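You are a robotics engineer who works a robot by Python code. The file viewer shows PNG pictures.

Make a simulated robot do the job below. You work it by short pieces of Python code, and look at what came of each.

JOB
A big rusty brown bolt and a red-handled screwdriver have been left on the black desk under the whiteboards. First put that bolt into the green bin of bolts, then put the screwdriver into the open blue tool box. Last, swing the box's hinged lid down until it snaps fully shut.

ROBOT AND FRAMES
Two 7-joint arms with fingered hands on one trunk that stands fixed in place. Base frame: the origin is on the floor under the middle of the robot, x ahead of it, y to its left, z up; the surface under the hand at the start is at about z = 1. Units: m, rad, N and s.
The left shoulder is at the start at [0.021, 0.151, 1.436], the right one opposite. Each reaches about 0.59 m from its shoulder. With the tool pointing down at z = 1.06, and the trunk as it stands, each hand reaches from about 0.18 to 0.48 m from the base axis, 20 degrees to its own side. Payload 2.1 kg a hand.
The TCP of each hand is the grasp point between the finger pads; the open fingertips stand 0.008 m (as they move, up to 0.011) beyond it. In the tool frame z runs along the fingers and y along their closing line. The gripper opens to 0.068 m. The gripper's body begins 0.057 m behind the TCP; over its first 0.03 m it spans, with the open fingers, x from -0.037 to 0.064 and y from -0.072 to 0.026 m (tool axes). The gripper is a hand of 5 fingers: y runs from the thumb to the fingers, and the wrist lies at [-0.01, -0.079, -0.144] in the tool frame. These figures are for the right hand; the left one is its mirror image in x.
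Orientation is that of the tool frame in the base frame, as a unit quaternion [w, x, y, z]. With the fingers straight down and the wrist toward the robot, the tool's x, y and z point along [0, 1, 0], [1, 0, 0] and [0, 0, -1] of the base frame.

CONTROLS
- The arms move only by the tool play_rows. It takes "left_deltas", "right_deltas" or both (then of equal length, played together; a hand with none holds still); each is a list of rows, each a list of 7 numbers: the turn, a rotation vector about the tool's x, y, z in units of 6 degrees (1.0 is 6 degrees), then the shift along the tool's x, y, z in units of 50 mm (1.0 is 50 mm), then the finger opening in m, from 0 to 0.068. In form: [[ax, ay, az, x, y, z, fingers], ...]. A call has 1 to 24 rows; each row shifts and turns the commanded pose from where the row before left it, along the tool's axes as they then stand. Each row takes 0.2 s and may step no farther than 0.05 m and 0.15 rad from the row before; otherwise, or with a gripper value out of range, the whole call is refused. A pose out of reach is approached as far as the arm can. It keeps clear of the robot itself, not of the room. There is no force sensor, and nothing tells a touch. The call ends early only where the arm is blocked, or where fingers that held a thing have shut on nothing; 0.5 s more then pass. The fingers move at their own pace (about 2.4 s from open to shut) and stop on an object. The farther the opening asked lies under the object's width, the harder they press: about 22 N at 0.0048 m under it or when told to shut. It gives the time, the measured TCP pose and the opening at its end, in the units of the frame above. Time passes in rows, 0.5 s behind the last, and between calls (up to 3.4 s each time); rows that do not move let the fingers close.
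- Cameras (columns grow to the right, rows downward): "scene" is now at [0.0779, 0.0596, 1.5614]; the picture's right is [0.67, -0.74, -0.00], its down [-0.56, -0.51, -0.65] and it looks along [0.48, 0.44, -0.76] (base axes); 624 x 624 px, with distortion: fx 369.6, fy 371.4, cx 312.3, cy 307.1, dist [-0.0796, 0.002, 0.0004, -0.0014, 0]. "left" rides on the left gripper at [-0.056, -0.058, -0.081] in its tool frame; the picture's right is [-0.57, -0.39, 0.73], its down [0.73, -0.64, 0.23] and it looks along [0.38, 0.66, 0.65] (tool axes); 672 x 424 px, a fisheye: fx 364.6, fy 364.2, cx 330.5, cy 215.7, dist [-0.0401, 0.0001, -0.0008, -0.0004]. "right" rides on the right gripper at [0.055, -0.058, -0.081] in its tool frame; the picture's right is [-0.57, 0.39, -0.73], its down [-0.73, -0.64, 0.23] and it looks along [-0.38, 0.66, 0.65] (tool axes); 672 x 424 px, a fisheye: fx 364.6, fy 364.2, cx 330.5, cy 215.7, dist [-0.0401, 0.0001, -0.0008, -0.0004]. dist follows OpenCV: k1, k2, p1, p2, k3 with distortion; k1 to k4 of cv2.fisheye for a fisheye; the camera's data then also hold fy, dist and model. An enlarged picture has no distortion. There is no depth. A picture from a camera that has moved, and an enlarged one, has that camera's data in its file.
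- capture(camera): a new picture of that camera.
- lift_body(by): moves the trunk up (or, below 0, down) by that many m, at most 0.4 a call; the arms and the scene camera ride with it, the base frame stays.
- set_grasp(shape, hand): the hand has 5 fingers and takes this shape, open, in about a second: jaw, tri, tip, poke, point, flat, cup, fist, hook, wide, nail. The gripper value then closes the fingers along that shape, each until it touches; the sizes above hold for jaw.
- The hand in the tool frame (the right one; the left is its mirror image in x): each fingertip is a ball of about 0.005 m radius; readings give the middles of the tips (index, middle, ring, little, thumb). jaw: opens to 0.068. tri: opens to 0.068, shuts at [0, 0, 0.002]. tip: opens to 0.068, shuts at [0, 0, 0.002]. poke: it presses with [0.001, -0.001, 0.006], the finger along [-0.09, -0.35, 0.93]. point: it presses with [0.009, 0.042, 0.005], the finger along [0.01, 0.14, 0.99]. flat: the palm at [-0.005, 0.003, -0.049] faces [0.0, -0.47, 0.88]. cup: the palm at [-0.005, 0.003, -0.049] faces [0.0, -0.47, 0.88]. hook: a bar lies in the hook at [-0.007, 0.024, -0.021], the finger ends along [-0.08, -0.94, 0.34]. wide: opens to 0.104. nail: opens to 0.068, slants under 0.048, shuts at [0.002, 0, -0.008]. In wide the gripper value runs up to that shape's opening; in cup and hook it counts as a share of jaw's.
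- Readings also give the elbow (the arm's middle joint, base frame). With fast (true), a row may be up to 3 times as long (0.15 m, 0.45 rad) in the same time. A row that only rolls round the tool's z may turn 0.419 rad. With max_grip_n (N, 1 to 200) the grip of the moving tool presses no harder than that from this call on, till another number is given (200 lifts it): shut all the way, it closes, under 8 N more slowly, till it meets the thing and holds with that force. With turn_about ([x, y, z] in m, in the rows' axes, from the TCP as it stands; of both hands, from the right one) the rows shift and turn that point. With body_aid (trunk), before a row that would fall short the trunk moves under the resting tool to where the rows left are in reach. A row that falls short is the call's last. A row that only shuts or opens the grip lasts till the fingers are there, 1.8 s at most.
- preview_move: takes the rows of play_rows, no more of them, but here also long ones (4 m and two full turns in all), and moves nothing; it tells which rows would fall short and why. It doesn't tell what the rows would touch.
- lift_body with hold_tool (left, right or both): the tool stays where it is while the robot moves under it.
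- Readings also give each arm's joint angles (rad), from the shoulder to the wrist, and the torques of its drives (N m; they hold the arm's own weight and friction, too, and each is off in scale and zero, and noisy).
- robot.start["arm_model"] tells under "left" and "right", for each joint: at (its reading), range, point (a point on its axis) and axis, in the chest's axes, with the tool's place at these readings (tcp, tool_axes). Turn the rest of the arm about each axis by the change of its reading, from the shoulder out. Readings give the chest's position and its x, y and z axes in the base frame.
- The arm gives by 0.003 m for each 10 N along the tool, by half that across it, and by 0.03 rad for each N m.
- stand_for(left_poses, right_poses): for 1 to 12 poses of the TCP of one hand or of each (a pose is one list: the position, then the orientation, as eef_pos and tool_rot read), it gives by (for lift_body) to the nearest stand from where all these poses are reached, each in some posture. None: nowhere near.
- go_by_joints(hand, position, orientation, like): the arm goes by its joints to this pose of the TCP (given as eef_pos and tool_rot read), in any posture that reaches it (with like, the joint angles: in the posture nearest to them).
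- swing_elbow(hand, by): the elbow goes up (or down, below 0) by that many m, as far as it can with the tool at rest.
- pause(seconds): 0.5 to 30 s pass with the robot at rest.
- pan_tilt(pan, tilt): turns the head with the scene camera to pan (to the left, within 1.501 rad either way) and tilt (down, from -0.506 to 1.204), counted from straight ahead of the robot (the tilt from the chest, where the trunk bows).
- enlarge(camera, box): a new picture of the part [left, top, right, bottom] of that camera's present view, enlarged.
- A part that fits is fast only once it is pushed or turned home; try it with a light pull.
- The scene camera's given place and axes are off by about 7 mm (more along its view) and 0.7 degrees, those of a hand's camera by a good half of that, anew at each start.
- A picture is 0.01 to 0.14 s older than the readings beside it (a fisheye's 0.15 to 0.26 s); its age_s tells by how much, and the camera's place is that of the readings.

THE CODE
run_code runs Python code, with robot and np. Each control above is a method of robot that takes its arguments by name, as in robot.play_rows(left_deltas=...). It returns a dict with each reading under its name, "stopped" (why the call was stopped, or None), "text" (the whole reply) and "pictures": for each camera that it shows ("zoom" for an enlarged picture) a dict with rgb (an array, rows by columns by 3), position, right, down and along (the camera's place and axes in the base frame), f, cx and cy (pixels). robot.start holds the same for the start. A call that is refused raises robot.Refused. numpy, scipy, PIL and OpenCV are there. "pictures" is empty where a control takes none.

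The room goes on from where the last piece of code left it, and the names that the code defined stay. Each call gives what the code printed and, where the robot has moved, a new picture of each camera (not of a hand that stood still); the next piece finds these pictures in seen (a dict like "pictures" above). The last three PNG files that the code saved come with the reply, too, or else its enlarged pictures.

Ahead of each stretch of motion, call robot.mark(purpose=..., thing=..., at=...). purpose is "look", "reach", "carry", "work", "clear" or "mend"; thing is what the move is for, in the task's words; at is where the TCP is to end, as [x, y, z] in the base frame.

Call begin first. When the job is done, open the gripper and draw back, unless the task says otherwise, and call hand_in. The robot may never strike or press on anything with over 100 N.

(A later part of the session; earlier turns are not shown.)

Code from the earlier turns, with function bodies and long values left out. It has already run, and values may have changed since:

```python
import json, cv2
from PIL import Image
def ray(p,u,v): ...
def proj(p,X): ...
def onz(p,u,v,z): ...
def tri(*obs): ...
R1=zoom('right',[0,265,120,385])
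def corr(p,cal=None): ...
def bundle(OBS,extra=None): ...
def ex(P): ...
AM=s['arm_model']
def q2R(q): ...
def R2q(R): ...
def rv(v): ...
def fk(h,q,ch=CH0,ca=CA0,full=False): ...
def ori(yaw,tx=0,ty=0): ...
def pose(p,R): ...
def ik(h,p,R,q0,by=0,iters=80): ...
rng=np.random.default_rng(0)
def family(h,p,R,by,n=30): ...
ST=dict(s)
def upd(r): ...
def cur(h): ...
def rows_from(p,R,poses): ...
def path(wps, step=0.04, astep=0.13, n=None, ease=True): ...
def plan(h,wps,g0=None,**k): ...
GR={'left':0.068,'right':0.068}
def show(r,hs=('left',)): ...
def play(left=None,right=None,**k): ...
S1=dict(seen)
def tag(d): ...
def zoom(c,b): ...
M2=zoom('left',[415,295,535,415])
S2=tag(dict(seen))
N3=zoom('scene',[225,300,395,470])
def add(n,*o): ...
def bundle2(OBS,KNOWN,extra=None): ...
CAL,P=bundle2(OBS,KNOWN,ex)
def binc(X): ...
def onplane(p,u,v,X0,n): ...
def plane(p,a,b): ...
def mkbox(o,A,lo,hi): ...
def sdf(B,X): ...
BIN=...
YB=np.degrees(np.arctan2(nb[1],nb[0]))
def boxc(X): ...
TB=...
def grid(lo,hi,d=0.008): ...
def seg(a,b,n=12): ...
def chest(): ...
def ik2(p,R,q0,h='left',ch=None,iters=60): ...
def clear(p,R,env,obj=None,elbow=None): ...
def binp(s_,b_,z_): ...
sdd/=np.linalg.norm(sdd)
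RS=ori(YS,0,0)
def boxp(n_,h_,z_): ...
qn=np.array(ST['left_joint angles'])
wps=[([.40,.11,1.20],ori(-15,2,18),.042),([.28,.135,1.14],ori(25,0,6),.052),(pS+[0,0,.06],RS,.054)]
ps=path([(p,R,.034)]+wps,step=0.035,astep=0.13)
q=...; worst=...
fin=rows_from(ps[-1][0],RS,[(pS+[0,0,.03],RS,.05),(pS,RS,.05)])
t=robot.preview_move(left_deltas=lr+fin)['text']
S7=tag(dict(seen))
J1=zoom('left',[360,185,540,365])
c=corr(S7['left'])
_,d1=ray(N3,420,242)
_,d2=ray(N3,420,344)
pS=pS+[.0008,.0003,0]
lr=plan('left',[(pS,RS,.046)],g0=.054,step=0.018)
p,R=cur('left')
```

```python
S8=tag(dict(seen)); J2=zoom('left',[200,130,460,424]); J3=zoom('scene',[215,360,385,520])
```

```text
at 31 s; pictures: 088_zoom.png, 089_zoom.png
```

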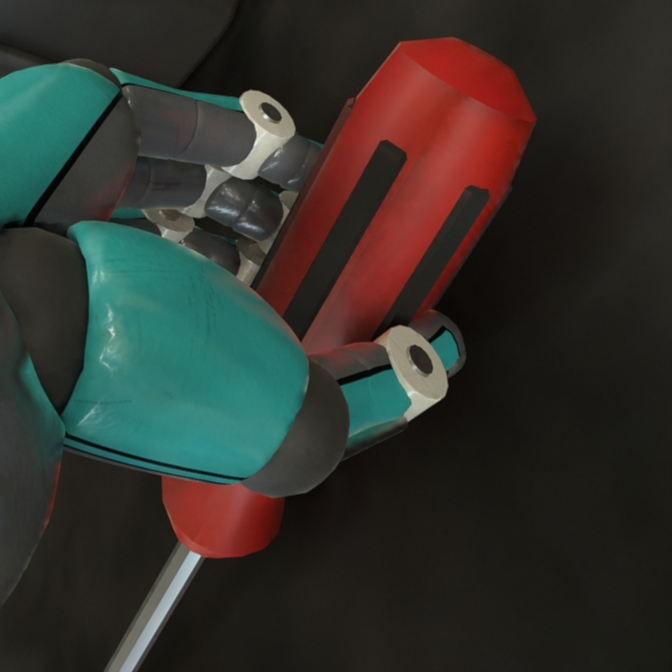

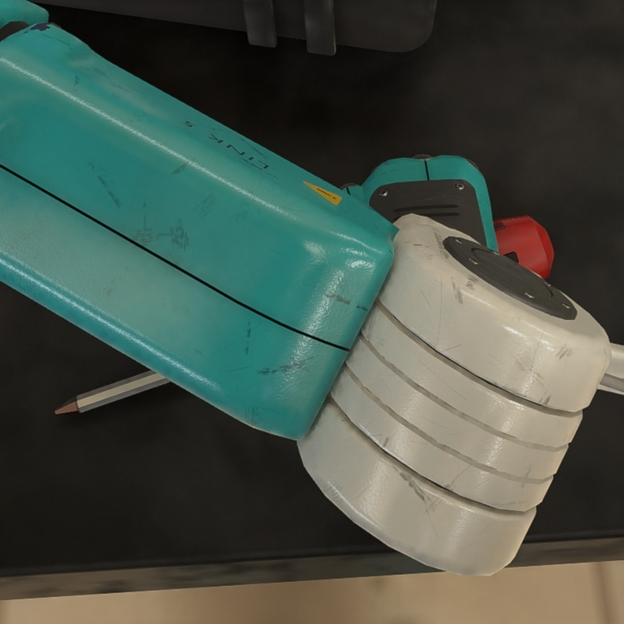

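```python
p,R=cur('left'); qn=np.array(ST['left_joint angles'])
o3,n3=plane(corr(J2),(465,80),(120,671))
tip=onplane(corr(J3),54,412,o3,n3); butt=onplane(corr(J3),553,246,o3,n3); print(tip,butt,np.linalg.norm(tip-butt))
print(onz(corr(J3),54,412,1.008),onz(corr(J3),553,246,1.02))
St=R.T@(tip-p); Sb=R.T@(butt-p); print(St,Sb); SO=(seg(Sb,St,18),np.r_[[.013]*10,[.004]*8])
pB=boxp(-.085,-.055,1.026); RB=ori(18,10,0)
wps=[(p+[.004,.008,.05],ori(40,6),.019),(boxp(-.275,-.15,1.15),ori(24,16),.019),(boxp(-.19,-.09,1.185),ori(18,14),.019),(boxp(-.10,-.058,1.145),RB,.019),(boxp(-.085,-.055,1.08),RB,.019),(pB,RB,.019)]
ps=path([(p,R,.019)]+wps,step=0.026,astep=0.1); q=qn
for p_,R_,g in ps:
    q,e,pts=ik2(p_,R_,q); print(boxc(p_),round(e,4),np.round(q,2),clear(p_,R_,TB,SO,pts[3]))
lr=rows_from(p,R,ps); print(len(lr),robot.preview_move(left_deltas=lr)['text']); print(boxc(pB+RB@St),boxc(pB+RB@Sb))
```

```text
[0.1111 0.229  1.0295] [0.2707 0.1428 1.017 ] 0.18180578657943539
[0.1125 0.237  1.008 ] [0.2694 0.1423 1.02  ]
[ 0.1322 -0.0399 -0.0187] [-0.0418  0.0113 -0.0054]
[-0.2993 -0.2097  1.0254] 0.0 [ 0.51  0.89 -1.37  2.2   0.12 -1.73  2.06] {'fing': 0.052, 'body': 0.063, 'flange': 0.1, 'wrist': 0.119, 'fore': 0.099, 'obj': 0.073}
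[-0.295  -0.2069  1.0522] 0.0 [ 0.57  0.98 -1.31  2.31  0.26 -1.72  1.99] {'fing': 0.044, 'body': 0.055, 'flange': 0.094, 'wrist': 0.117, 'fore': 0.105, 'obj': 0.07}
[-0.2917 -0.2002  1.0778] 0.0 [ 0.62  1.09 -1.24  2.4   0.41 -1.69  1.9 ] {'fing': 0.039, 'body': 0.05, 'flange': 0.095, 'wrist': 0.123, 'fore': 0.117, 'obj': 0.066}
[-0.2886 -0.1872  1.1039] 0.0 [ 0.68  1.23 -1.18  2.49  0.58 -1.62  1.8 ] {'fing': 0.037, 'body': 0.054, 'flange': 0.103, 'wrist': 0.133, 'fore': 0.133, 'obj': 0.061}
[-0.2843 -0.1707  1.1279] 0.0137 [ 0.73  1.39 -1.1   2.49  0.76 -1.51  1.67] {'fing': 0.034, 'body': 0.063, 'flange': 0.113, 'wrist': 0.145, 'fore': 0.145, 'obj': 0.055}
[-0.2773 -0.1539  1.1466] 0.0094 [ 0.77  1.55 -1.05  2.49  0.94 -1.37  1.49] {'fing': 0.03, 'body': 0.073, 'flange': 0.121, 'wrist': 0.154, 'fore': 0.154, 'obj': 0.054}
[-0.2648 -0.1383  1.1595] 0.0 [ 0.8   1.66 -1.02  2.48  1.05 -1.27  1.34] {'fing': 0.023, 'body': 0.082, 'flange': 0.126, 'wrist': 0.159, 'fore': 0.159, 'obj': 0.05}
[-0.2446 -0.1225  1.1712] 0.0 [ 0.82  1.73 -1.    2.39  1.15 -1.19  1.17] {'fing': 0.028, 'body': 0.093, 'flange': 0.129, 'wrist': 0.162, 'fore': 0.162, 'obj': 0.045}
[-0.2204 -0.1071  1.1802] 0.0 [ 0.84  1.76 -0.98  2.26  1.25 -1.14  0.99] {'fing': 0.039, 'body': 0.103, 'flange': 0.131, 'wrist': 0.164, 'fore': 0.164, 'obj': 0.044}
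[-0.1961 -0.0934  1.1848] 0.0 [ 0.84  1.75 -0.97  2.12  1.32 -1.1   0.82] {'fing': 0.05, 'body': 0.111, 'flange': 0.133, 'wrist': 0.164, 'fore': 0.164, 'obj': 0.048}
[-0.1721 -0.0816  1.1829] 0.0 [ 0.84  1.72 -0.97  1.98  1.35 -1.08  0.69] {'fing': 0.054, 'body': 0.115, 'flange': 0.131, 'wrist': 0.16, 'fore': 0.16, 'obj': 0.053}
[-0.1439 -0.071   1.1744] 0.0 [ 0.84  1.64 -0.96  1.8   1.36 -1.05  0.56] {'fing': 0.052, 'body': 0.112, 'flange': 0.125, 'wrist': 0.151, 'fore': 0.151, 'obj': 0.064}
[-0.1179 -0.0628  1.1614] 0.0 [ 0.83  1.55 -0.96  1.62  1.36 -1.01  0.45] {'fing': 0.056, 'body': 0.105, 'flange': 0.119, 'wrist': 0.14, 'fore': 0.14, 'obj': 0.078}
[-0.1007 -0.0582  1.1461] 0.0 [ 0.83  1.47 -0.97  1.48  1.35 -0.96  0.37] {'fing': 0.049, 'body': 0.088, 'flange': 0.111, 'wrist': 0.128, 'fore': 0.127, 'obj': 0.081}
[-0.0918 -0.0563  1.1244] 0.0 [ 0.8   1.41 -0.99  1.37  1.35 -0.9   0.32] {'fing': 0.036, 'body': 0.066, 'flange': 0.097, 'wrist': 0.11, 'fore': 0.109, 'obj': 0.07}
[-0.0859 -0.0552  1.0949] 0.0001 [ 0.77  1.32 -1.02  1.25  1.35 -0.82  0.27] {'fing': 0.026, 'body': 0.041, 'flange': 0.079, 'wrist': 0.086, 'fore': 0.084, 'obj': 0.064}
[-0.085 -0.055  1.067] 0.0001 [ 0.73  1.25 -1.04  1.15  1.36 -0.75  0.23] {'fing': 0.021, 'body': 0.032, 'flange': 0.062, 'wrist': 0.062, 'fore': 0.06, 'obj': 0.063}
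[-0.085  -0.055   1.0398] 0.0001 [ 0.7   1.17 -1.05  1.04  1.38 -0.68  0.17] {'fing': 0.021, 'body': 0.028, 'flange': 0.05, 'wrist': 0.041, 'fore': 0.036, 'obj': 0.063}
[-0.085 -0.055  1.026] 0.0 [ 0.69  1.12 -1.05  0.96  1.4  -0.65  0.12] {'fing': 0.021, 'body': 0.028, 'flange': 0.044, 'wrist': 0.032, 'fore': 0.025, 'obj': 0.063}
19 left hand would fall short: row 5 (row 5: joint 4 at its end (1 is at the shoulder); short by 0.006 m and 0.017 rad; another posture of the arm reaches the last pose; with body_aid the robot looks for a place from which the rows are in reach)
left fingertips at the last pose, as now bent (base frame): [[0.342, 0.416, 1.021], [0.338, 0.424, 1.021], [0.335, 0.434, 1.023], [0.333, 0.443, 1.031], [0.319, 0.407, 1.026]]
[-0.0856  0.082   1.0513] [-0.0842 -0.0985  1.0293]
at 31 s; pictures: scene
```

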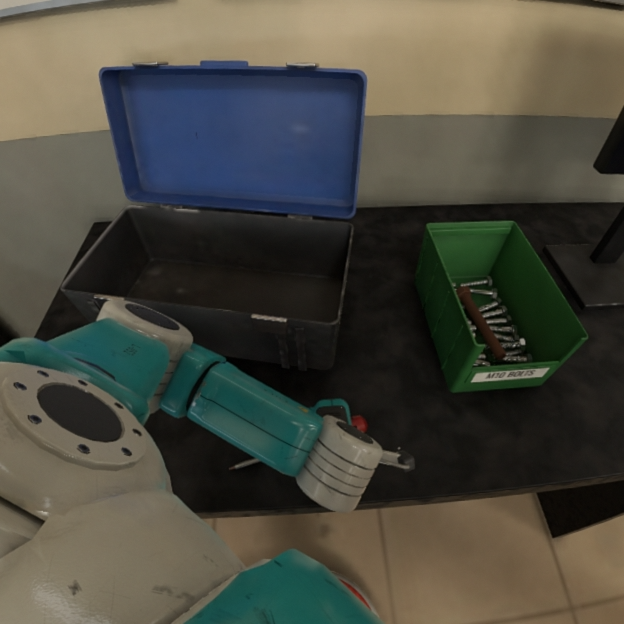

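```python
pB=boxp(-.095,-.055,1.024); RB=ori(18,10,0)
wps=[(p+[.003,.003,.05],ori(41,9),.019),(boxp(-.28,-.19,1.135),ori(28,23),.019),(boxp(-.235,-.135,1.178),ori(20,20),.019)]
ps=path([(p,R,.019)]+wps,step=0.026,astep=0.1); q=qn; worst=1
for p_,R_,g in ps:
    q,e,pts=ik2(p_,R_,q); worst=min(worst,min(clear(p_,R_,TB,SO,pts[3]).values()))
ps2=path([ps[-1],(boxp(-.17,-.085,1.18),ori(18,14),.019),(boxp(-.105,-.058,1.135),RB,.019),(boxp(-.095,-.055,1.08),RB,.019),(pB,RB,.019)],step=0.026,astep=0.1)
lr=rows_from(p,R,ps); t=robot.preview_move(left_deltas=rows_from(p,R,ps+ps2))['text']; print(len(lr),worst,t)
if t.startswith('every row') and worst>.015:
    robot.mark(purpose='carry',thing='red-handled screwdriver',at=pB.tolist())
    r=play(lr); print(ST['left_fingertips'])
```

```text
9 0.02 every row is in reach
left fingertips at the last pose, as now bent (base frame): [[0.333, 0.41, 1.019], [0.329, 0.419, 1.019], [0.327, 0.428, 1.021], [0.324, 0.438, 1.029], [0.31, 0.402, 1.024]]
t 33.9 stopped None chest [0.0071, 0.0006, 1.3557]
left [0.2474 0.2671 1.178 ] z [-0.3197 -0.1203 -0.9399] y [ 0.8828  0.3225 -0.3416] w 0.0184 
 q [0.866, 1.604, -0.939, 2.255, 1.274, -1.332, 1.052] elbow [0.0408, 0.3724, 1.3585] 
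 tq [2.23, 3.32, 1.73, -0.21, -0.11, 0.08, 0.06]
[[-0.0037, 0.0114, 0.0019], [0.0072, 0.0133, 0.0021], [0.018, 0.0133, 0.0005], [0.0281, 0.008, -0.0083], [0.0004, -0.0148, 0.0019]]
at 34 s; pictures: scene, left
```

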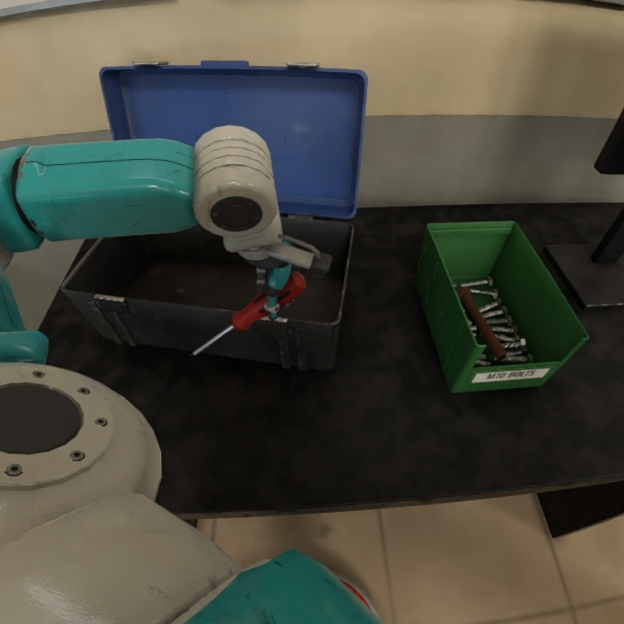

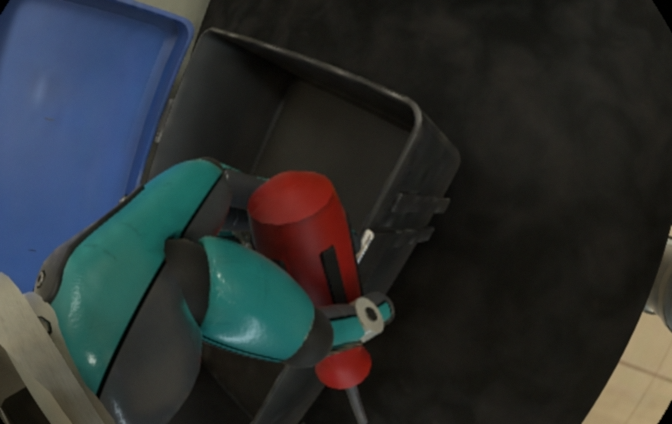

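```python
S9=tag(dict(seen)); Q1=zoom('scene',[180,230,340,390]); Q2=zoom('left',[200,160,464,424])
```

```text
at 34 s; pictures: 095_zoom.png, 096_zoom.png
```

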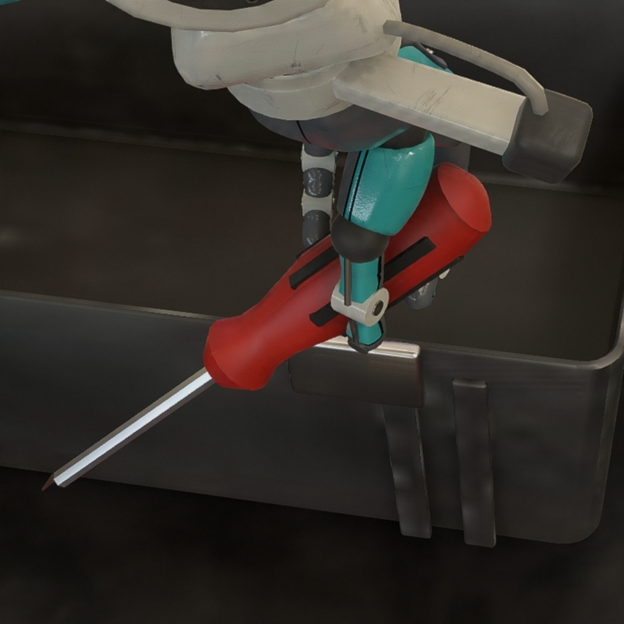

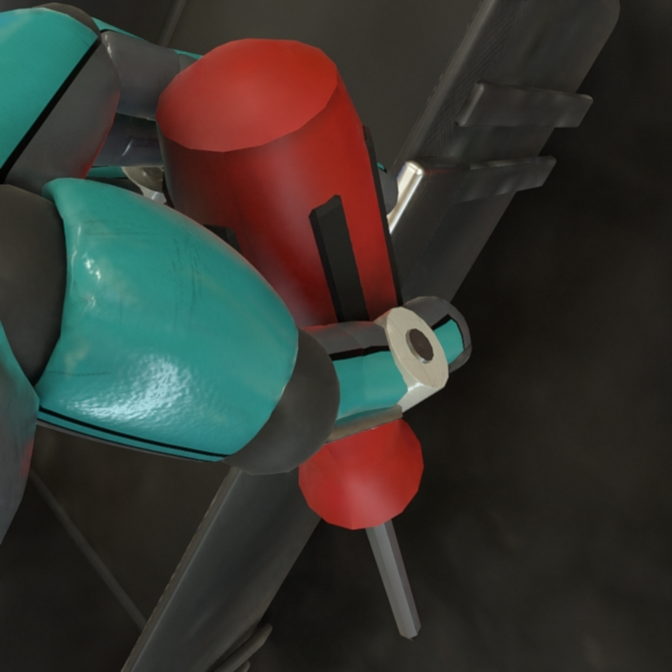

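```python
p,R=cur('left'); qn=np.array(ST['left_joint angles'])
tip,e=tri((corr(Q1),42,491),(corr(Q2),412,640)); butt,e2=tri((corr(Q1),470,196),(corr(Q2),246,88)); print(boxc(tip),e,boxc(butt),e2,np.linalg.norm(tip-butt))
St=R.T@(tip-p); Sb=R.T@(butt-p); print(St,Sb); SO=(seg(Sb,St,18),np.r_[[.013]*10,[.004]*8])
for a in ((20,10,0),(22,10,12),(24,8,20),(26,8,25)):
    R_=ori(*a); p_=boxp(-.095,-.04,1.035); q,e,pts=ik2(p_,R_,qn); print(a,boxc(p_+R_@St),boxc(p_+R_@Sb),round(e,4),np.round(q,2),clear(p_,R_,TB,SO,pts[3]))
```

```text
[-0.2629 -0.0192  1.0998] [0.0018, 0.0018] [-0.2227 -0.1551  1.2108] [0.0003, 0.0003] 0.18003300470310435
[ 0.1028 -0.024   0.0916] [-0.0211  0.0036 -0.0361]
(20, 10, 0) [-0.1103  0.0691  0.9489] [-0.0902 -0.0627  1.0699] 0.0 [ 0.69  1.24 -1.15  1.1   1.41 -0.6   0.24] {'fing': 0.032, 'body': 0.031, 'flange': 0.038, 'wrist': 0.03, 'fore': 0.029, 'obj': 0.069}
(22, 10, 12) [-0.1111  0.0838  0.9722] [-0.0907 -0.0692  1.0648] 0.0 [ 0.7   1.22 -1.14  1.22  0.94 -0.76  0.62] {'fing': 0.035, 'body': 0.03, 'flange': 0.033, 'wrist': 0.025, 'fore': 0.025, 'obj': 0.07}
(24, 8, 20) [-0.1112  0.0907  0.9881] [-0.0916 -0.0728  1.0609] 0.0 [ 0.69  1.18 -1.14  1.29  0.69 -0.89  0.8 ] {'fing': 0.039, 'body': 0.029, 'flange': 0.025, 'wrist': 0.015, 'fore': 0.015, 'obj': 0.071}
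(26, 8, 25) [-0.1153  0.0936  0.9993] [-0.0907 -0.0748  1.058 ] 0.0 [ 0.7   1.14 -1.14  1.28  0.59 -1.    0.85] {'fing': 0.04, 'body': 0.032, 'flange': 0.023, 'wrist': 0.011, 'fore': 0.011, 'obj': 0.07}
at 34 s; pictures: none, as the robot has not moved
```

```python
pB=boxp(-.095,-.05,1.026); RB=ori(21,10,7)
wps=[(boxp(-.222,-.125,1.222),ori(20,17,12),.019),(boxp(-.16,-.085,1.228),ori(21,13,18),.019),(boxp(-.105,-.055,1.16),ori(22,10,18),.019),(boxp(-.095,-.05,1.075),ori(22,10,16),.019)]
ps=path([(p,R,.019)]+wps,step=0.026,astep=0.09)
ps+=path([ps[-1],(pB,RB,.019)],step=0.014,astep=0.06,ease=False); q=qn; worst=1
for p_,R_,g in ps:
    q,e,pts=ik2(p_,R_,q); worst=min(worst,min(clear(p_,R_,TB,SO,pts[3]).values()))
lr=rows_from(p,R,ps); t=robot.preview_move(left_deltas=lr)['text']; print(len(lr),worst,t)
if t.startswith('every row') and worst>.015:
    robot.mark(purpose='carry',thing='red-handled screwdriver',at=pB.tolist())
    r=play(lr); print(ST['left_fingertips'],boxc(cur('left')[0]))
```

```text
17 0.019 every row is in reach
left fingertips at the last pose, as now bent (base frame): [[0.33, 0.408, 1.021], [0.328, 0.419, 1.022], [0.325, 0.429, 1.024], [0.318, 0.436, 1.035], [0.305, 0.402, 1.026]]
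t 38.3 stopped None chest [0.0084, 0.0001, 1.3554]
left [0.3203 0.41   1.0249] z [-0.2046  0.0531 -0.9774] y [ 0.9139  0.368  -0.1713] w 0.0218 
 q [0.637, 1.164, -1.051, 1.145, 1.031, -0.698, 0.499] elbow [0.0955, 0.344, 1.2775] 
 tq [3.96, 4.04, 1.52, -0.13, -0.1, 0.01, 0.08]
[[-0.0039, 0.0139, 0.002], [0.0069, 0.0146, 0.0024], [0.0181, 0.0137, -0.0005], [0.0282, 0.0146, -0.0075], [0.0004, -0.0148, 0.0019]] [-0.0943 -0.0511  1.0249]
at 38 s; pictures: scene, left
```

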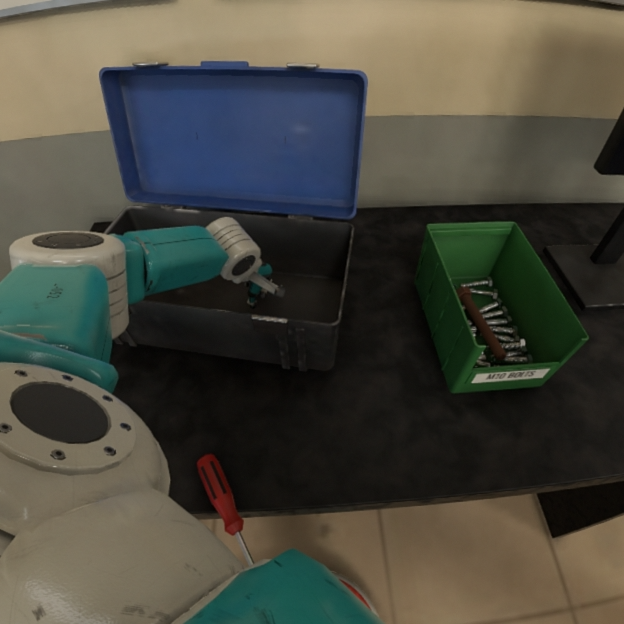

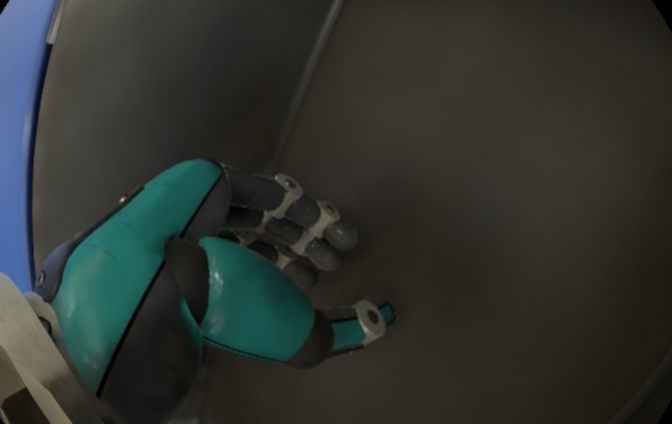

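```python
S10=tag(dict(seen)); U1=zoom('scene',[160,440,300,580]); U2=zoom('scene',[180,445,270,535])
c=robot.capture(camera='scene'); print(c.get('t'),c['text'][:200]); print(np.abs(c['pictures']['scene']['rgb'].astype(float)-S10['scene']['rgb'])[440:580,180:270].mean())
U3=zoom('right',[0,60,240,300])
```

```text
None taken
0.7945238095238095
at 38 s; pictures: 100_zoom.png, 101_zoom.png, 103_zoom.png
```

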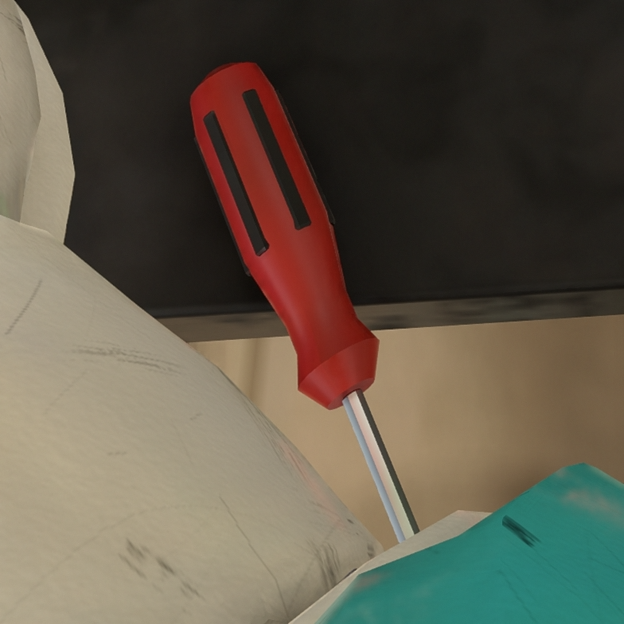

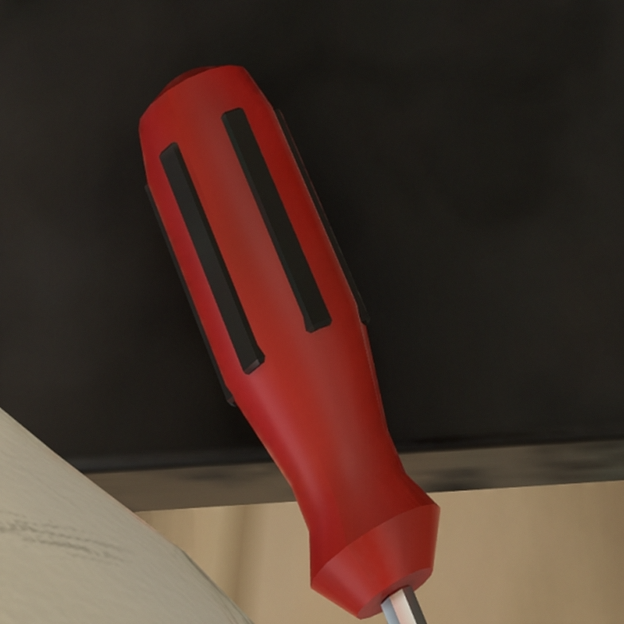

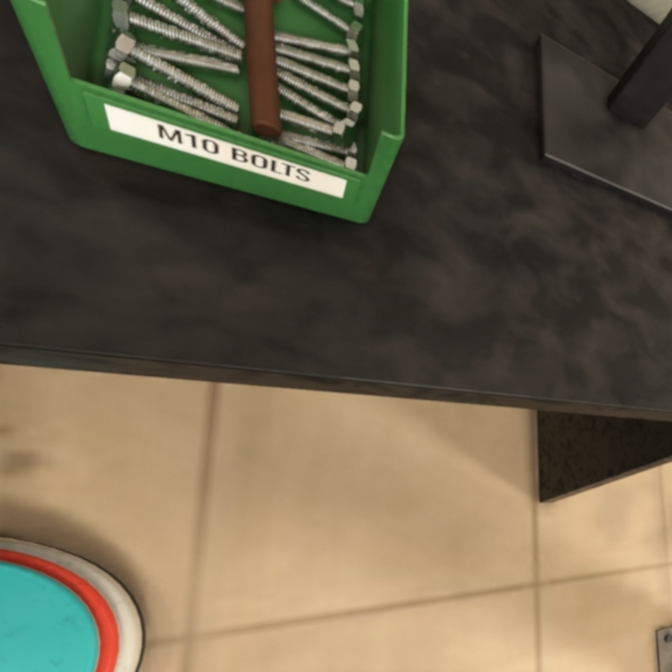

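```python
c1,c2=corr(U1),corr(U2)
butt=onz(c2,186,70,1.0128); collar=onz(c2,399,597,1.0128); sh=onz(c1,408,538,1.0128)
print(butt,collar,sh,np.linalg.norm(butt-collar))
print('stripes',onz(c2,233,110,1.0245),onz(c2,319,330,1.0245),onz(c2,168,146,1.0235),onz(c2,255,371,1.0235))
print('edges',onz(c2,185,290,1.0128),onz(c2,322,220,1.0128))
e0,e1=onz(c2,90,470,1.0),onz(c2,623,440,1.0); print('desk edge',e0,e1)
sdd=(sh-butt)/np.linalg.norm(sh-butt); print(sdd,'on desk',(butt[0]+butt[1]-e0[0]-e0[1])/-(sdd[0]+sdd[1]))
YS=np.degrees(np.arctan2(-sdd[1],-sdd[0]))-90; pS=butt+sdd*.05; pS[2]=1.0145; RS=ori(YS); print(pS,YS)
p,R=cur('left'); qn=np.array(ST['left_joint angles'])
for tx in (0,10):
  print('tx',tx); out=[]
  for i in range(40):
    q,e,pts=ik2(pS,ori(YS,tx),rng.uniform(*AM['left']['range'].T))
    if e<1e-3 and q[5]<0: out.append((pts[3][0],np.round(q,2),pts[3],pts[5]))
  for o in sorted(out,key=lambda a:a[0]): print(*o[1:])
```

```text
[0.1026 0.2725 1.0128] [0.0731 0.1741 1.0128] [0.0621 0.1397 1.0128] 0.10272133021350238
stripes [0.1034 0.2547 1.0245] [0.0902 0.2131 1.0245] [0.0914 0.259  1.0235] [0.0785 0.2166 1.0235]
edges [0.0782 0.2406 1.0128] [0.1028 0.2313 1.0128]
desk edge [0.0483 0.2339 1.    ] [0.116  0.1657 1.    ]
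[-0.2914 -0.9566  0.    ] on desk 0.07449646703433326
[0.088  0.2247 1.0145] -16.941141399556855
tx 0
[-0.95 -0.13  0.67  2.27  1.05 -1.05 -1.09] [-0.1399  0.1376  1.213 ] [0.0151 0.2572 1.1583]
[-0.8  -0.3   0.82  2.27  1.01 -1.25 -1.23] [-0.1153  0.1054  1.1938] [0.0151 0.2572 1.1583]
[-0.69 -0.38  0.93  2.27  0.98 -1.37 -1.31] [-0.0958  0.0889  1.1834] [0.0151 0.2574 1.1584]
[ 0.92  1.56 -2.55  2.27 -1.05 -0.82  2.07] [0.0284 0.3692 1.3274] [0.0151 0.2573 1.1583]
[ 0.92  1.56 -2.55  2.27 -1.05 -0.82  2.07] [0.0284 0.3692 1.3274] [0.0151 0.2573 1.1583]
[ 0.92  1.56 -2.55  2.27 -1.05 -0.82  2.07] [0.0284 0.3692 1.3274] [0.0152 0.2573 1.1583]
tx 10
[-1.09  0.26  0.42  2.35  0.74 -0.9  -0.51] [-0.1478  0.2169  1.2401] [0.0401 0.2496 1.1699]
[-0.82 -0.18  0.68  2.35  0.76 -1.28 -0.95] [-0.1205  0.1274  1.1939] [0.0401 0.2496 1.1699]
[-0.62 -0.38  0.88  2.35  0.71 -1.48 -1.18] [-0.083   0.0881  1.1751] [0.0402 0.2497 1.1699]
[-0.62 -0.38  0.88  2.35  0.71 -1.48 -1.18] [-0.0827  0.0881  1.1749] [0.0402 0.2499 1.17  ]
[ 1.07  1.61 -2.55  2.35 -0.59 -0.69  1.7 ] [0.0233 0.3697 1.333 ] [0.0402 0.2497 1.1699]
[ 1.07  1.61 -2.55  2.35 -0.59 -0.69  1.7 ] [0.0233 0.3697 1.333 ] [0.0402 0.2497 1.1699]
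[ 0.94  1.6  -2.42  2.35 -0.6  -0.7   1.71] [0.0247 0.3698 1.3331] [0.0401 0.2497 1.1699]
[ 0.4   1.59 -1.88  2.35 -0.61 -0.71  1.73] [0.0282 0.3698 1.3334] [0.0401 0.2497 1.1699]
[ 0.36  1.59 -1.85  2.35 -0.61 -0.71  1.73] [0.0283 0.3698 1.3334] [0.0401 0.2497 1.1699]
[ 2.95  1.55  1.84  2.35 -0.62 -0.72  1.75] [0.0308 0.3698 1.3335] [0.04   0.2497 1.1698]
[-0.45  1.59 -1.04  2.35 -0.62 -0.72  1.76] [0.0319 0.3698 1.3336] [0.0401 0.2496 1.1699]
[-0.84  1.6  -0.66  2.35 -0.63 -0.73  1.78] [0.0349 0.3697 1.3338] [0.0401 0.2497 1.1699]
[ 2.23  1.53  2.55  2.35 -0.63 -0.73  1.78] [0.0358 0.3697 1.3338] [0.04   0.2497 1.1698]
[-1.13  1.63 -0.39  2.35 -0.65 -0.74  1.81] [0.04   0.3695 1.334 ] [0.0402 0.2497 1.1699]
at 38 s; pictures: none, as the robot has not moved
```

```python
def radius_at(p,u,v):
    o,d=ray(corr(p),u,v); t=-(o[:2]@d[:2])/(d[:2]@d[:2]); X=o+t*d; return round(float(np.linalg.norm(X[:2])),3),round(float(X[2]),2)
ims=[]
for pic in (S1['left'],S2['left'],S7['left']):
    im=cv2.resize(pic['rgb'][280:424,540:672],None,fx=4,fy=4,interpolation=cv2.INTER_CUBIC)
    for z in (0.2,.4,.6,.8,1.0):
        a=np.linspace(0,2*np.pi,60); uv=proj(corr(pic),np.c_[.07*np.cos(a),.07*np.sin(a),z+0*a])
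        for u,v in uv: cv2.circle(im,(int((u-540)*4),int((v-280)*4)),1,(255,255,0),-1)
    ims.append(im)
Image.fromarray(np.hstack(ims)).save('col.png')
for uv in ((150,467),(50,490),(0,570),(200,520),(135,640)): print(uv,radius_at(R1,*uv))
print('tip',butt+sdd*.185)
```

```text
(150, 467) (0.002, -0.3)
(50, 490) (0.061, -0.05)
(0, 570) (0.036, 0.23)
(200, 520) (0.082, 0.04)
(135, 640) (0.081, 0.44)
tip [0.0486 0.0956 1.0128]
at 38 s; pictures: col.png
```

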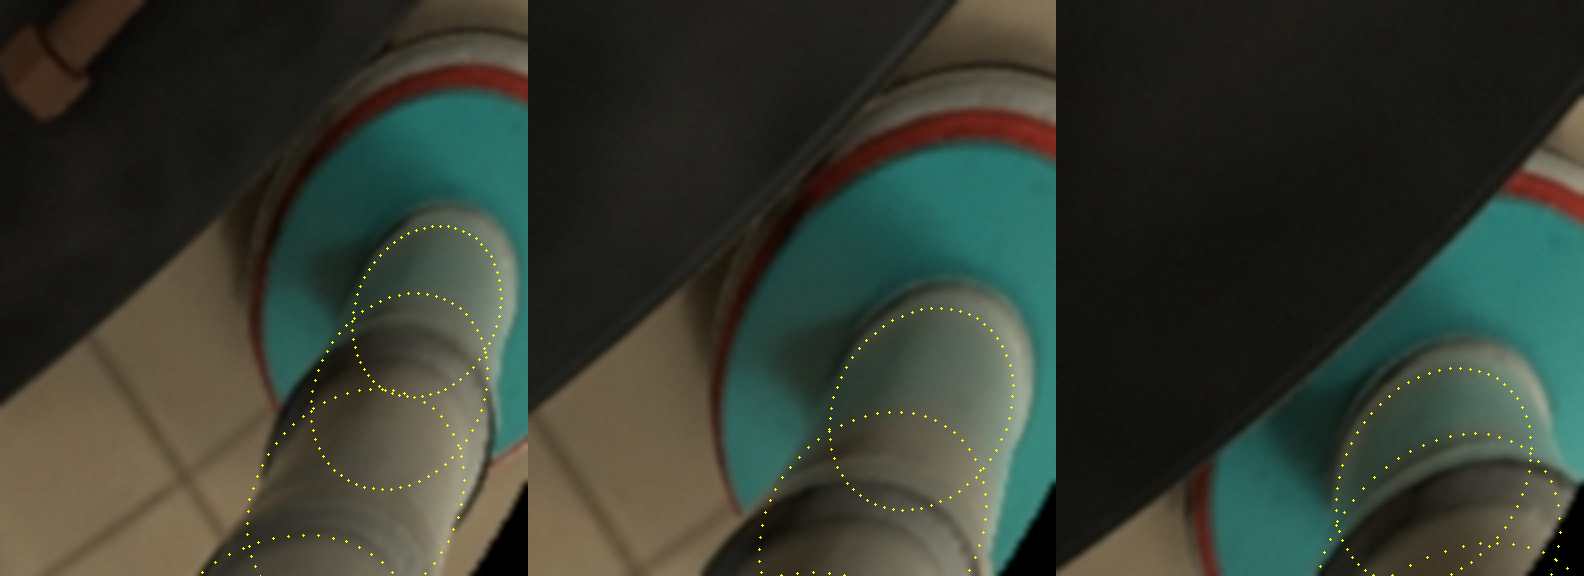

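```python
tipS=butt+sdd*.185
def handcam(p_,R_):
    p0,R0=cur('left'); c=dict(S10['left']); 
    c['position']=p_+R_@np.array([-.056,-.058,-.081]); c['right']=R_@[-.57,-.39,.73]; c['down']=R_@[.73,-.64,.23]; c['along']=R_@[.38,.66,.65]; return c
for pv_,Rv in (([.17,.30,1.17],ori(-17,5,0)),([.15,.30,1.14],ori(-17,10,0)),([.17,.30,1.17],ori(-20,10,-8)),([.14,.29,1.11],ori(-17,10,-5)),([.18,.29,1.17],ori(-17,15,-5))):
    pv_=np.array(pv_)
    wps=[(boxp(-.105,-.05,1.12),ori(15,10,4),.03),(boxp(-.19,-.055,1.18),ori(0,10,0),.045),(pv_,Rv,.06)]
    ps=path([(p,R,.019)]+wps,step=0.035,astep=0.12)
    print(pv_,boxc(pv_),'tip px',proj(handcam(pv_,Rv),[tipS,[0,0,1.01],pS]).round(),min(min(clear(a,b,TB).values()) for a,b,g in ps),robot.preview_move(left_deltas=rows_from(p,R,ps))['text'].split('\n')[0])
```

```text
[0.17 0.3  1.17] [-0.2803 -0.0614  1.17  ] tip px [[731.  95.]
 [764.  30.]
 [649. 243.]] 0.029 every row is in reach
[0.15 0.3  1.14] [-0.2971 -0.0505  1.14  ] tip px [[704.  53.]
 [742.  -8.]
 [614. 209.]] 0.024 every row is in reach
[0.17 0.3  1.17] [-0.2803 -0.0614  1.17  ] tip px [[689. 110.]
 [727.  50.]
 [610. 247.]] 0.029 every row is in reach
[0.14 0.29 1.11] [-0.3109 -0.0534  1.11  ] tip px [[691.  58.]
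 [734.  -1.]
 [584. 224.]] 0.014 every row is in reach
[0.18 0.29 1.17] [-0.2774 -0.0752  1.17  ] tip px [[699. 114.]
 [739.  54.]
 [612. 251.]] 0.029 every row is in reach
at 38 s; pictures: scene
```

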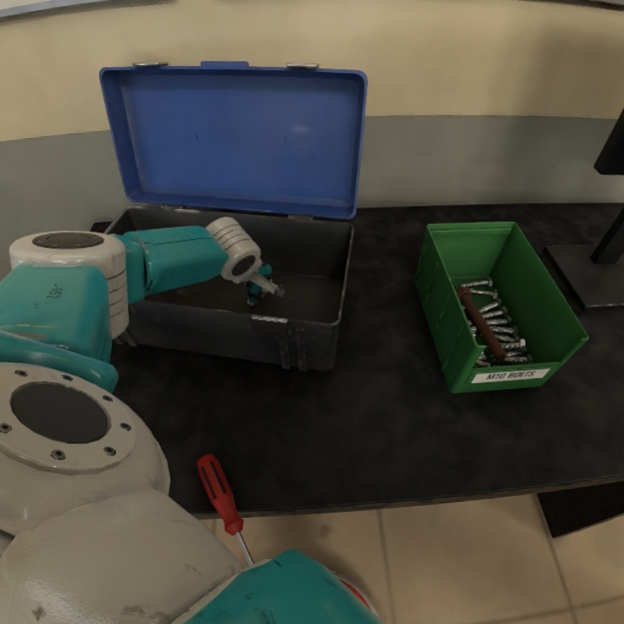

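```python
best=None
for pv_,Rv in (([.17,.30,1.17],ori(-20,16,-18)),([.17,.30,1.17],ori(-20,18,-24)),([.16,.29,1.16],ori(-22,18,-24))):
    pv_=np.array(pv_)
    wps=[(boxp(-.105,-.05,1.12),ori(15,10,2),.03),(boxp(-.19,-.055,1.18),ori(0,13,-10),.045),(pv_,Rv,.06)]
    ps=path([(p,R,.019)]+wps,step=0.035,astep=0.12)
    uv=proj(handcam(pv_,Rv),[tipS,[0,0,1.01],pS,[0,0,.88]]).round(); cl=min(min(clear(a,b,TB).values()) for a,b,g in ps); t=robot.preview_move(left_deltas=rows_from(p,R,ps))['text'].split('\n')[0]
    print(uv,cl,t,len(ps))
    if best is None and t.startswith('every') and cl>.02 and uv[1][0]<665: best=(pv_,ps)
if best:
    robot.mark(purpose='mend',thing='red-handled screwdriver',at=best[0].tolist())
    r=play(rows_from(p,R,best[1]))
```

```text
[[644. 138.]
 [687.  85.]
 [565. 260.]
 [649. 142.]] 0.024 every row is in reach 10
[[621. 156.]
 [664. 106.]
 [542. 272.]
 [623. 161.]] 0.024 every row is in reach 10
[[609. 148.]
 [653.  95.]
 [528. 272.]
 [613. 154.]] 0.02 every row is in reach 11
t 41.5 stopped None chest [0.0055, 0.0002, 1.3566]
left [0.1699 0.2996 1.1708] z [-0.4236 -0.2635 -0.8667] y [ 0.8524 -0.4399 -0.2829] w 0.0576 
 q [0.822, 1.976, -1.255, 1.993, 2.279, -0.967, -0.552] elbow [-0.0144, 0.3608, 1.4075] 
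 tq [1.12, 3.14, 1.41, -0.78, 0.16, -0.04, -0.01]
at 41 s; pictures: scene, left
```

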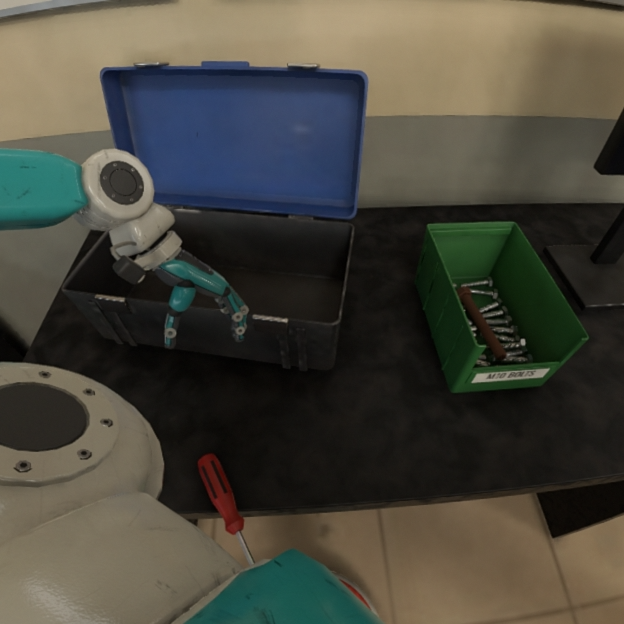

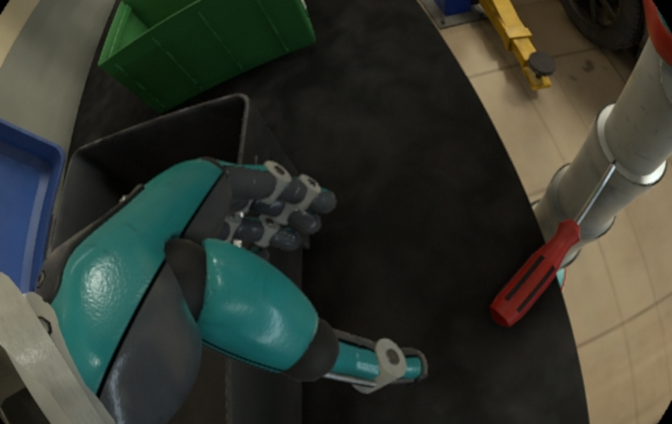

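```python
S11=tag(dict(seen)); V1=zoom('left',[465,155,645,335])
robot.mark(purpose='mend',thing='red-handled screwdriver',at=cur('left')[0].tolist())
r=upd(robot.lift_body(by=0.10,hold_tool='left')); show(r)
r=upd(robot.set_grasp(shape='tri',hand='left')); show(r); print(ST['left_fingertips']); GR['left']=.068
```

```text
t 43.4 stopped None chest [0.0035, 0.001, 1.4538]
left [0.17   0.2994 1.1706] z [-0.425  -0.2644 -0.8657] y [ 0.8519 -0.4401 -0.2838] w 0.0576 
 q [0.728, 1.705, -1.504, 1.789, 2.279, -0.693, -0.745] elbow [0.0195, 0.3704, 1.4565] 
 tq [1.88, 3.45, 1.18, -0.54, 0.03, -0.01, 0.07]
t 44.3 stopped None chest [0.0035, 0.001, 1.4534]
left [0.17   0.2995 1.1709] z [-0.4245 -0.2646 -0.8659] y [ 0.8526 -0.4386 -0.284 ] w 0.0658 
 q [0.73, 1.707, -1.503, 1.791, 2.278, -0.695, -0.742] elbow [0.0197, 0.3712, 1.4586] 
 tq [1.47, 3.98, 1.35, -0.43, 0.09, -0.04, 0.05]
[[-0.0057, 0.0382, 0.002], [0.0059, 0.0378, 0.0028], [0.0159, -0.0052, -0.0329], [0.0243, -0.0052, -0.036], [-0.0003, -0.0378, 0.0011]]
at 44 s; pictures: scene, right, left, 115_zoom.png
```

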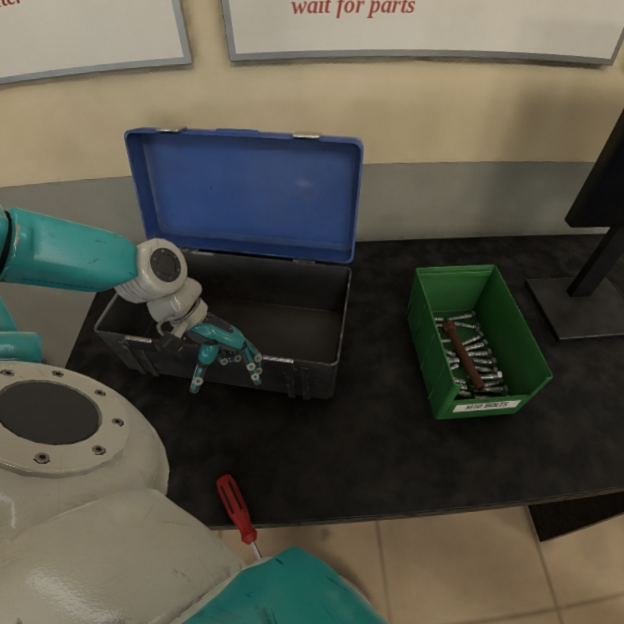

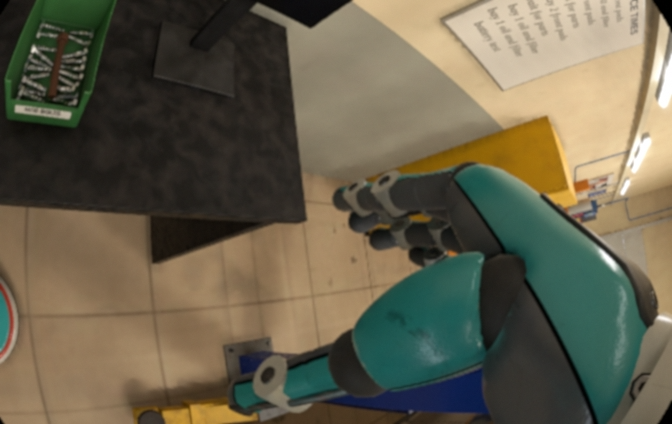

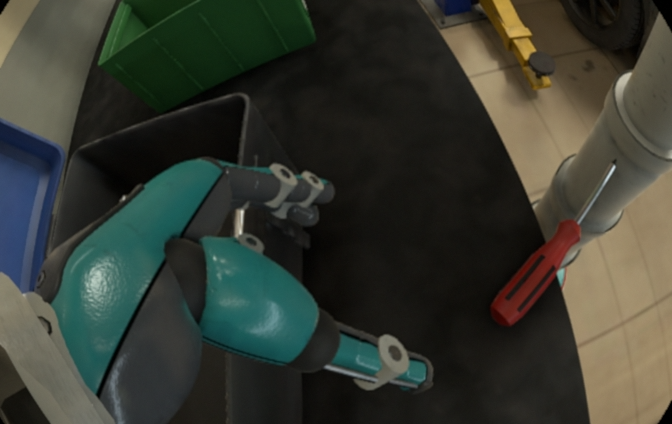

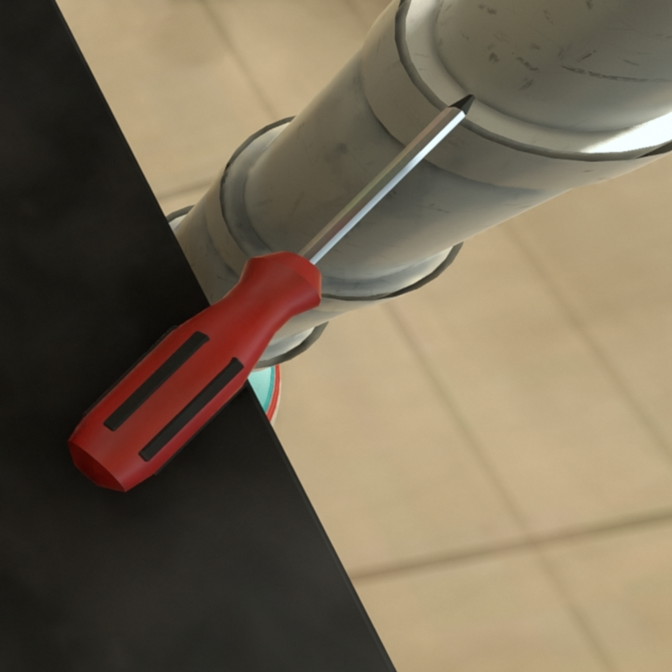

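```python
S12=tag(dict(seen)); W0=zoom('scene',[170,305,280,415])
cv=corr(V1)
for a,b in (((233,110),(108,428)),((319,330),(204,334)),((168,146),(143,459)),((255,371),(239,360))): print(tri((c2,*a),(cv,*b)))
print('tip',onz(cv,474,94,1.0128),'butt',onz(cv,89,478,1.0128))
p,R=cur('left'); qn=np.array(ST['left_joint angles'])
wps=[([.115,.255,1.115],ori(YS-1,6,-8),.06),(pS+[0,0,.045],RS,.054)]
ps=path([(p,R,.068)]+wps,step=0.028,astep=0.1); cl=min(min(clear(a,b,TB).values()) for a,b,g in ps)
t=robot.preview_move(left_deltas=rows_from(p,R,ps+[(pS+[0,0,.02],RS,.05),(pS,RS,.05)]))['text'].split('\n')[0]; print(cl,t,len(ps))
if t.startswith('every') and cl>.02:
    robot.mark(purpose='mend',thing='red-handled screwdriver',at=pS.tolist())
    r=play(rows_from(p,R,ps)); print(cur('left')[0]-pS, ST['left_fingertips'])
```

```text
(array([0.1025, 0.2561, 1.0221]), [0.0011, 0.0011])
(array([0.0897, 0.2141, 1.0219]), [0.0006, 0.0006])
(array([0.0903, 0.2598, 1.0226]), [0.0011, 0.0011])
(array([0.078 , 0.2174, 1.0219]), [0.0005, 0.0005])
tip [0.0481 0.0964 1.0128] butt [0.0988 0.2727 1.0128]
0.039 every row is in reach 7
t 46.2 stopped None chest [0.0043, -0.0002, 1.4534]
left [0.0862 0.2269 1.0624] z [-0.0024  0.0032 -1.    ] y [ 0.9559 -0.2938 -0.0032] w 0.0585 
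 q [0.145, 1.349, -1.775, 1.995, 2.066, 0.798, -0.984] elbow [0.0246, 0.3578, 1.3824] 
 tq [0.68, 4.33, 0.11, 0.38, -0.07, -0.01, 0.08]
[-0.0018  0.0022  0.0479] [[-0.0051, 0.031, 0.0037], [0.0058, 0.0311, 0.0033], [0.0171, -0.0041, -0.0367], [0.0238, -0.0048, -0.0408], [-0.0002, -0.0318, 0.0023]]
at 46 s; pictures: scene, left, 119_zoom.png
```

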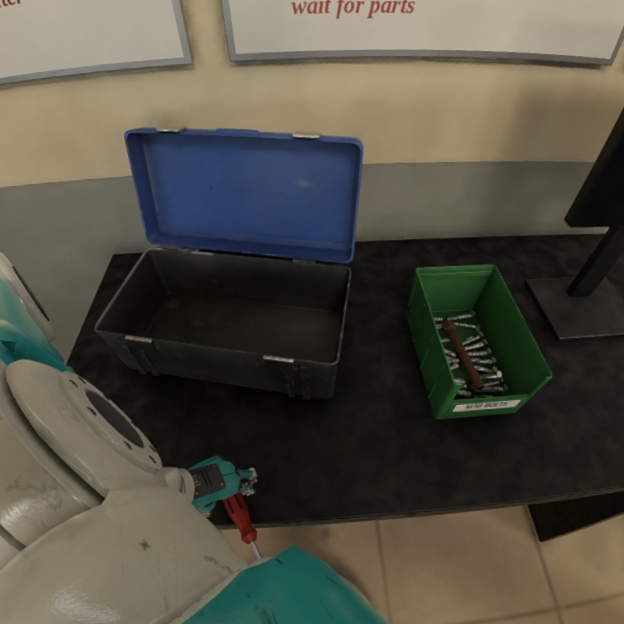

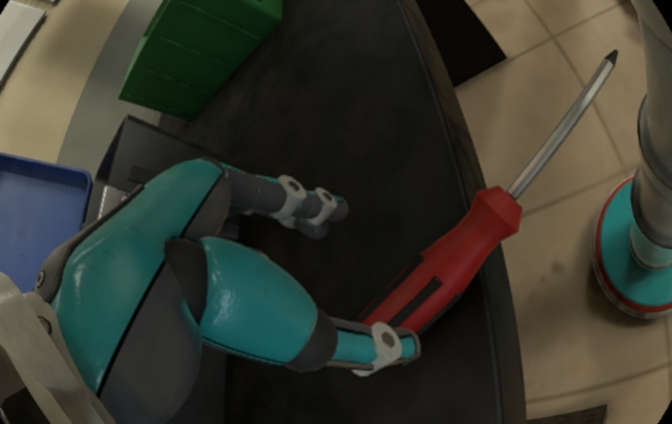

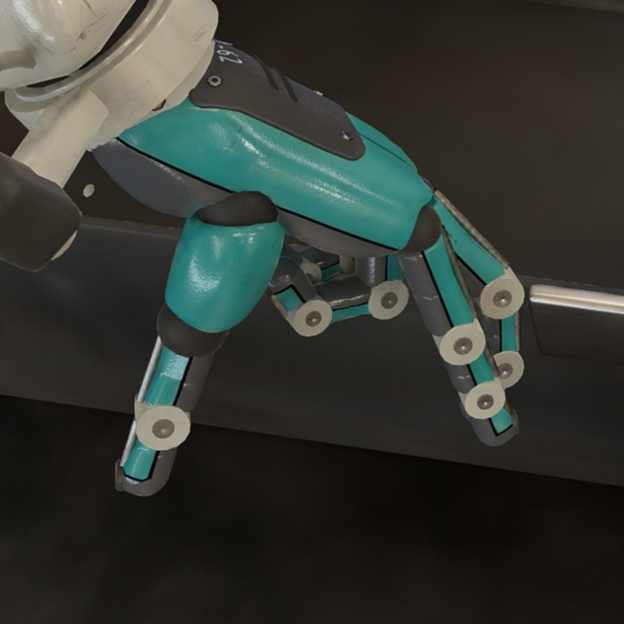

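```python
S13=tag(dict(seen)); W1=zoom('left',[350,170,530,350]); W2=zoom('scene',[185,450,285,550])
p,R=cur('left'); c=corr(S13['left'])
print('tip',tri((c,616,49),(cv,474,94)))
print('axis pred',proj(corr(W1),[butt+sdd*a for a in (.03,.05,.07,.09,.11)]))
print('tips',proj(corr(W2),p+np.array(ST['left_fingertips'])@R.T))
```

```text
tip (array([0.0479, 0.0968, 1.012 ]), [0.0008, 0.0008])
axis pred [[142.3309 466.5738]
 [236.9197 373.4444]
 [341.5945 270.3845]
 [458.0594 155.7166]
 [588.4251  27.3622]]
tips [[411.7786 236.6524]
 [392.1496 191.8528]
 [192.0563 181.0798]
 [173.5188 148.6079]
 [138.8384 374.6726]]
at 46 s; pictures: 123_zoom.png, 124_zoom.png
```

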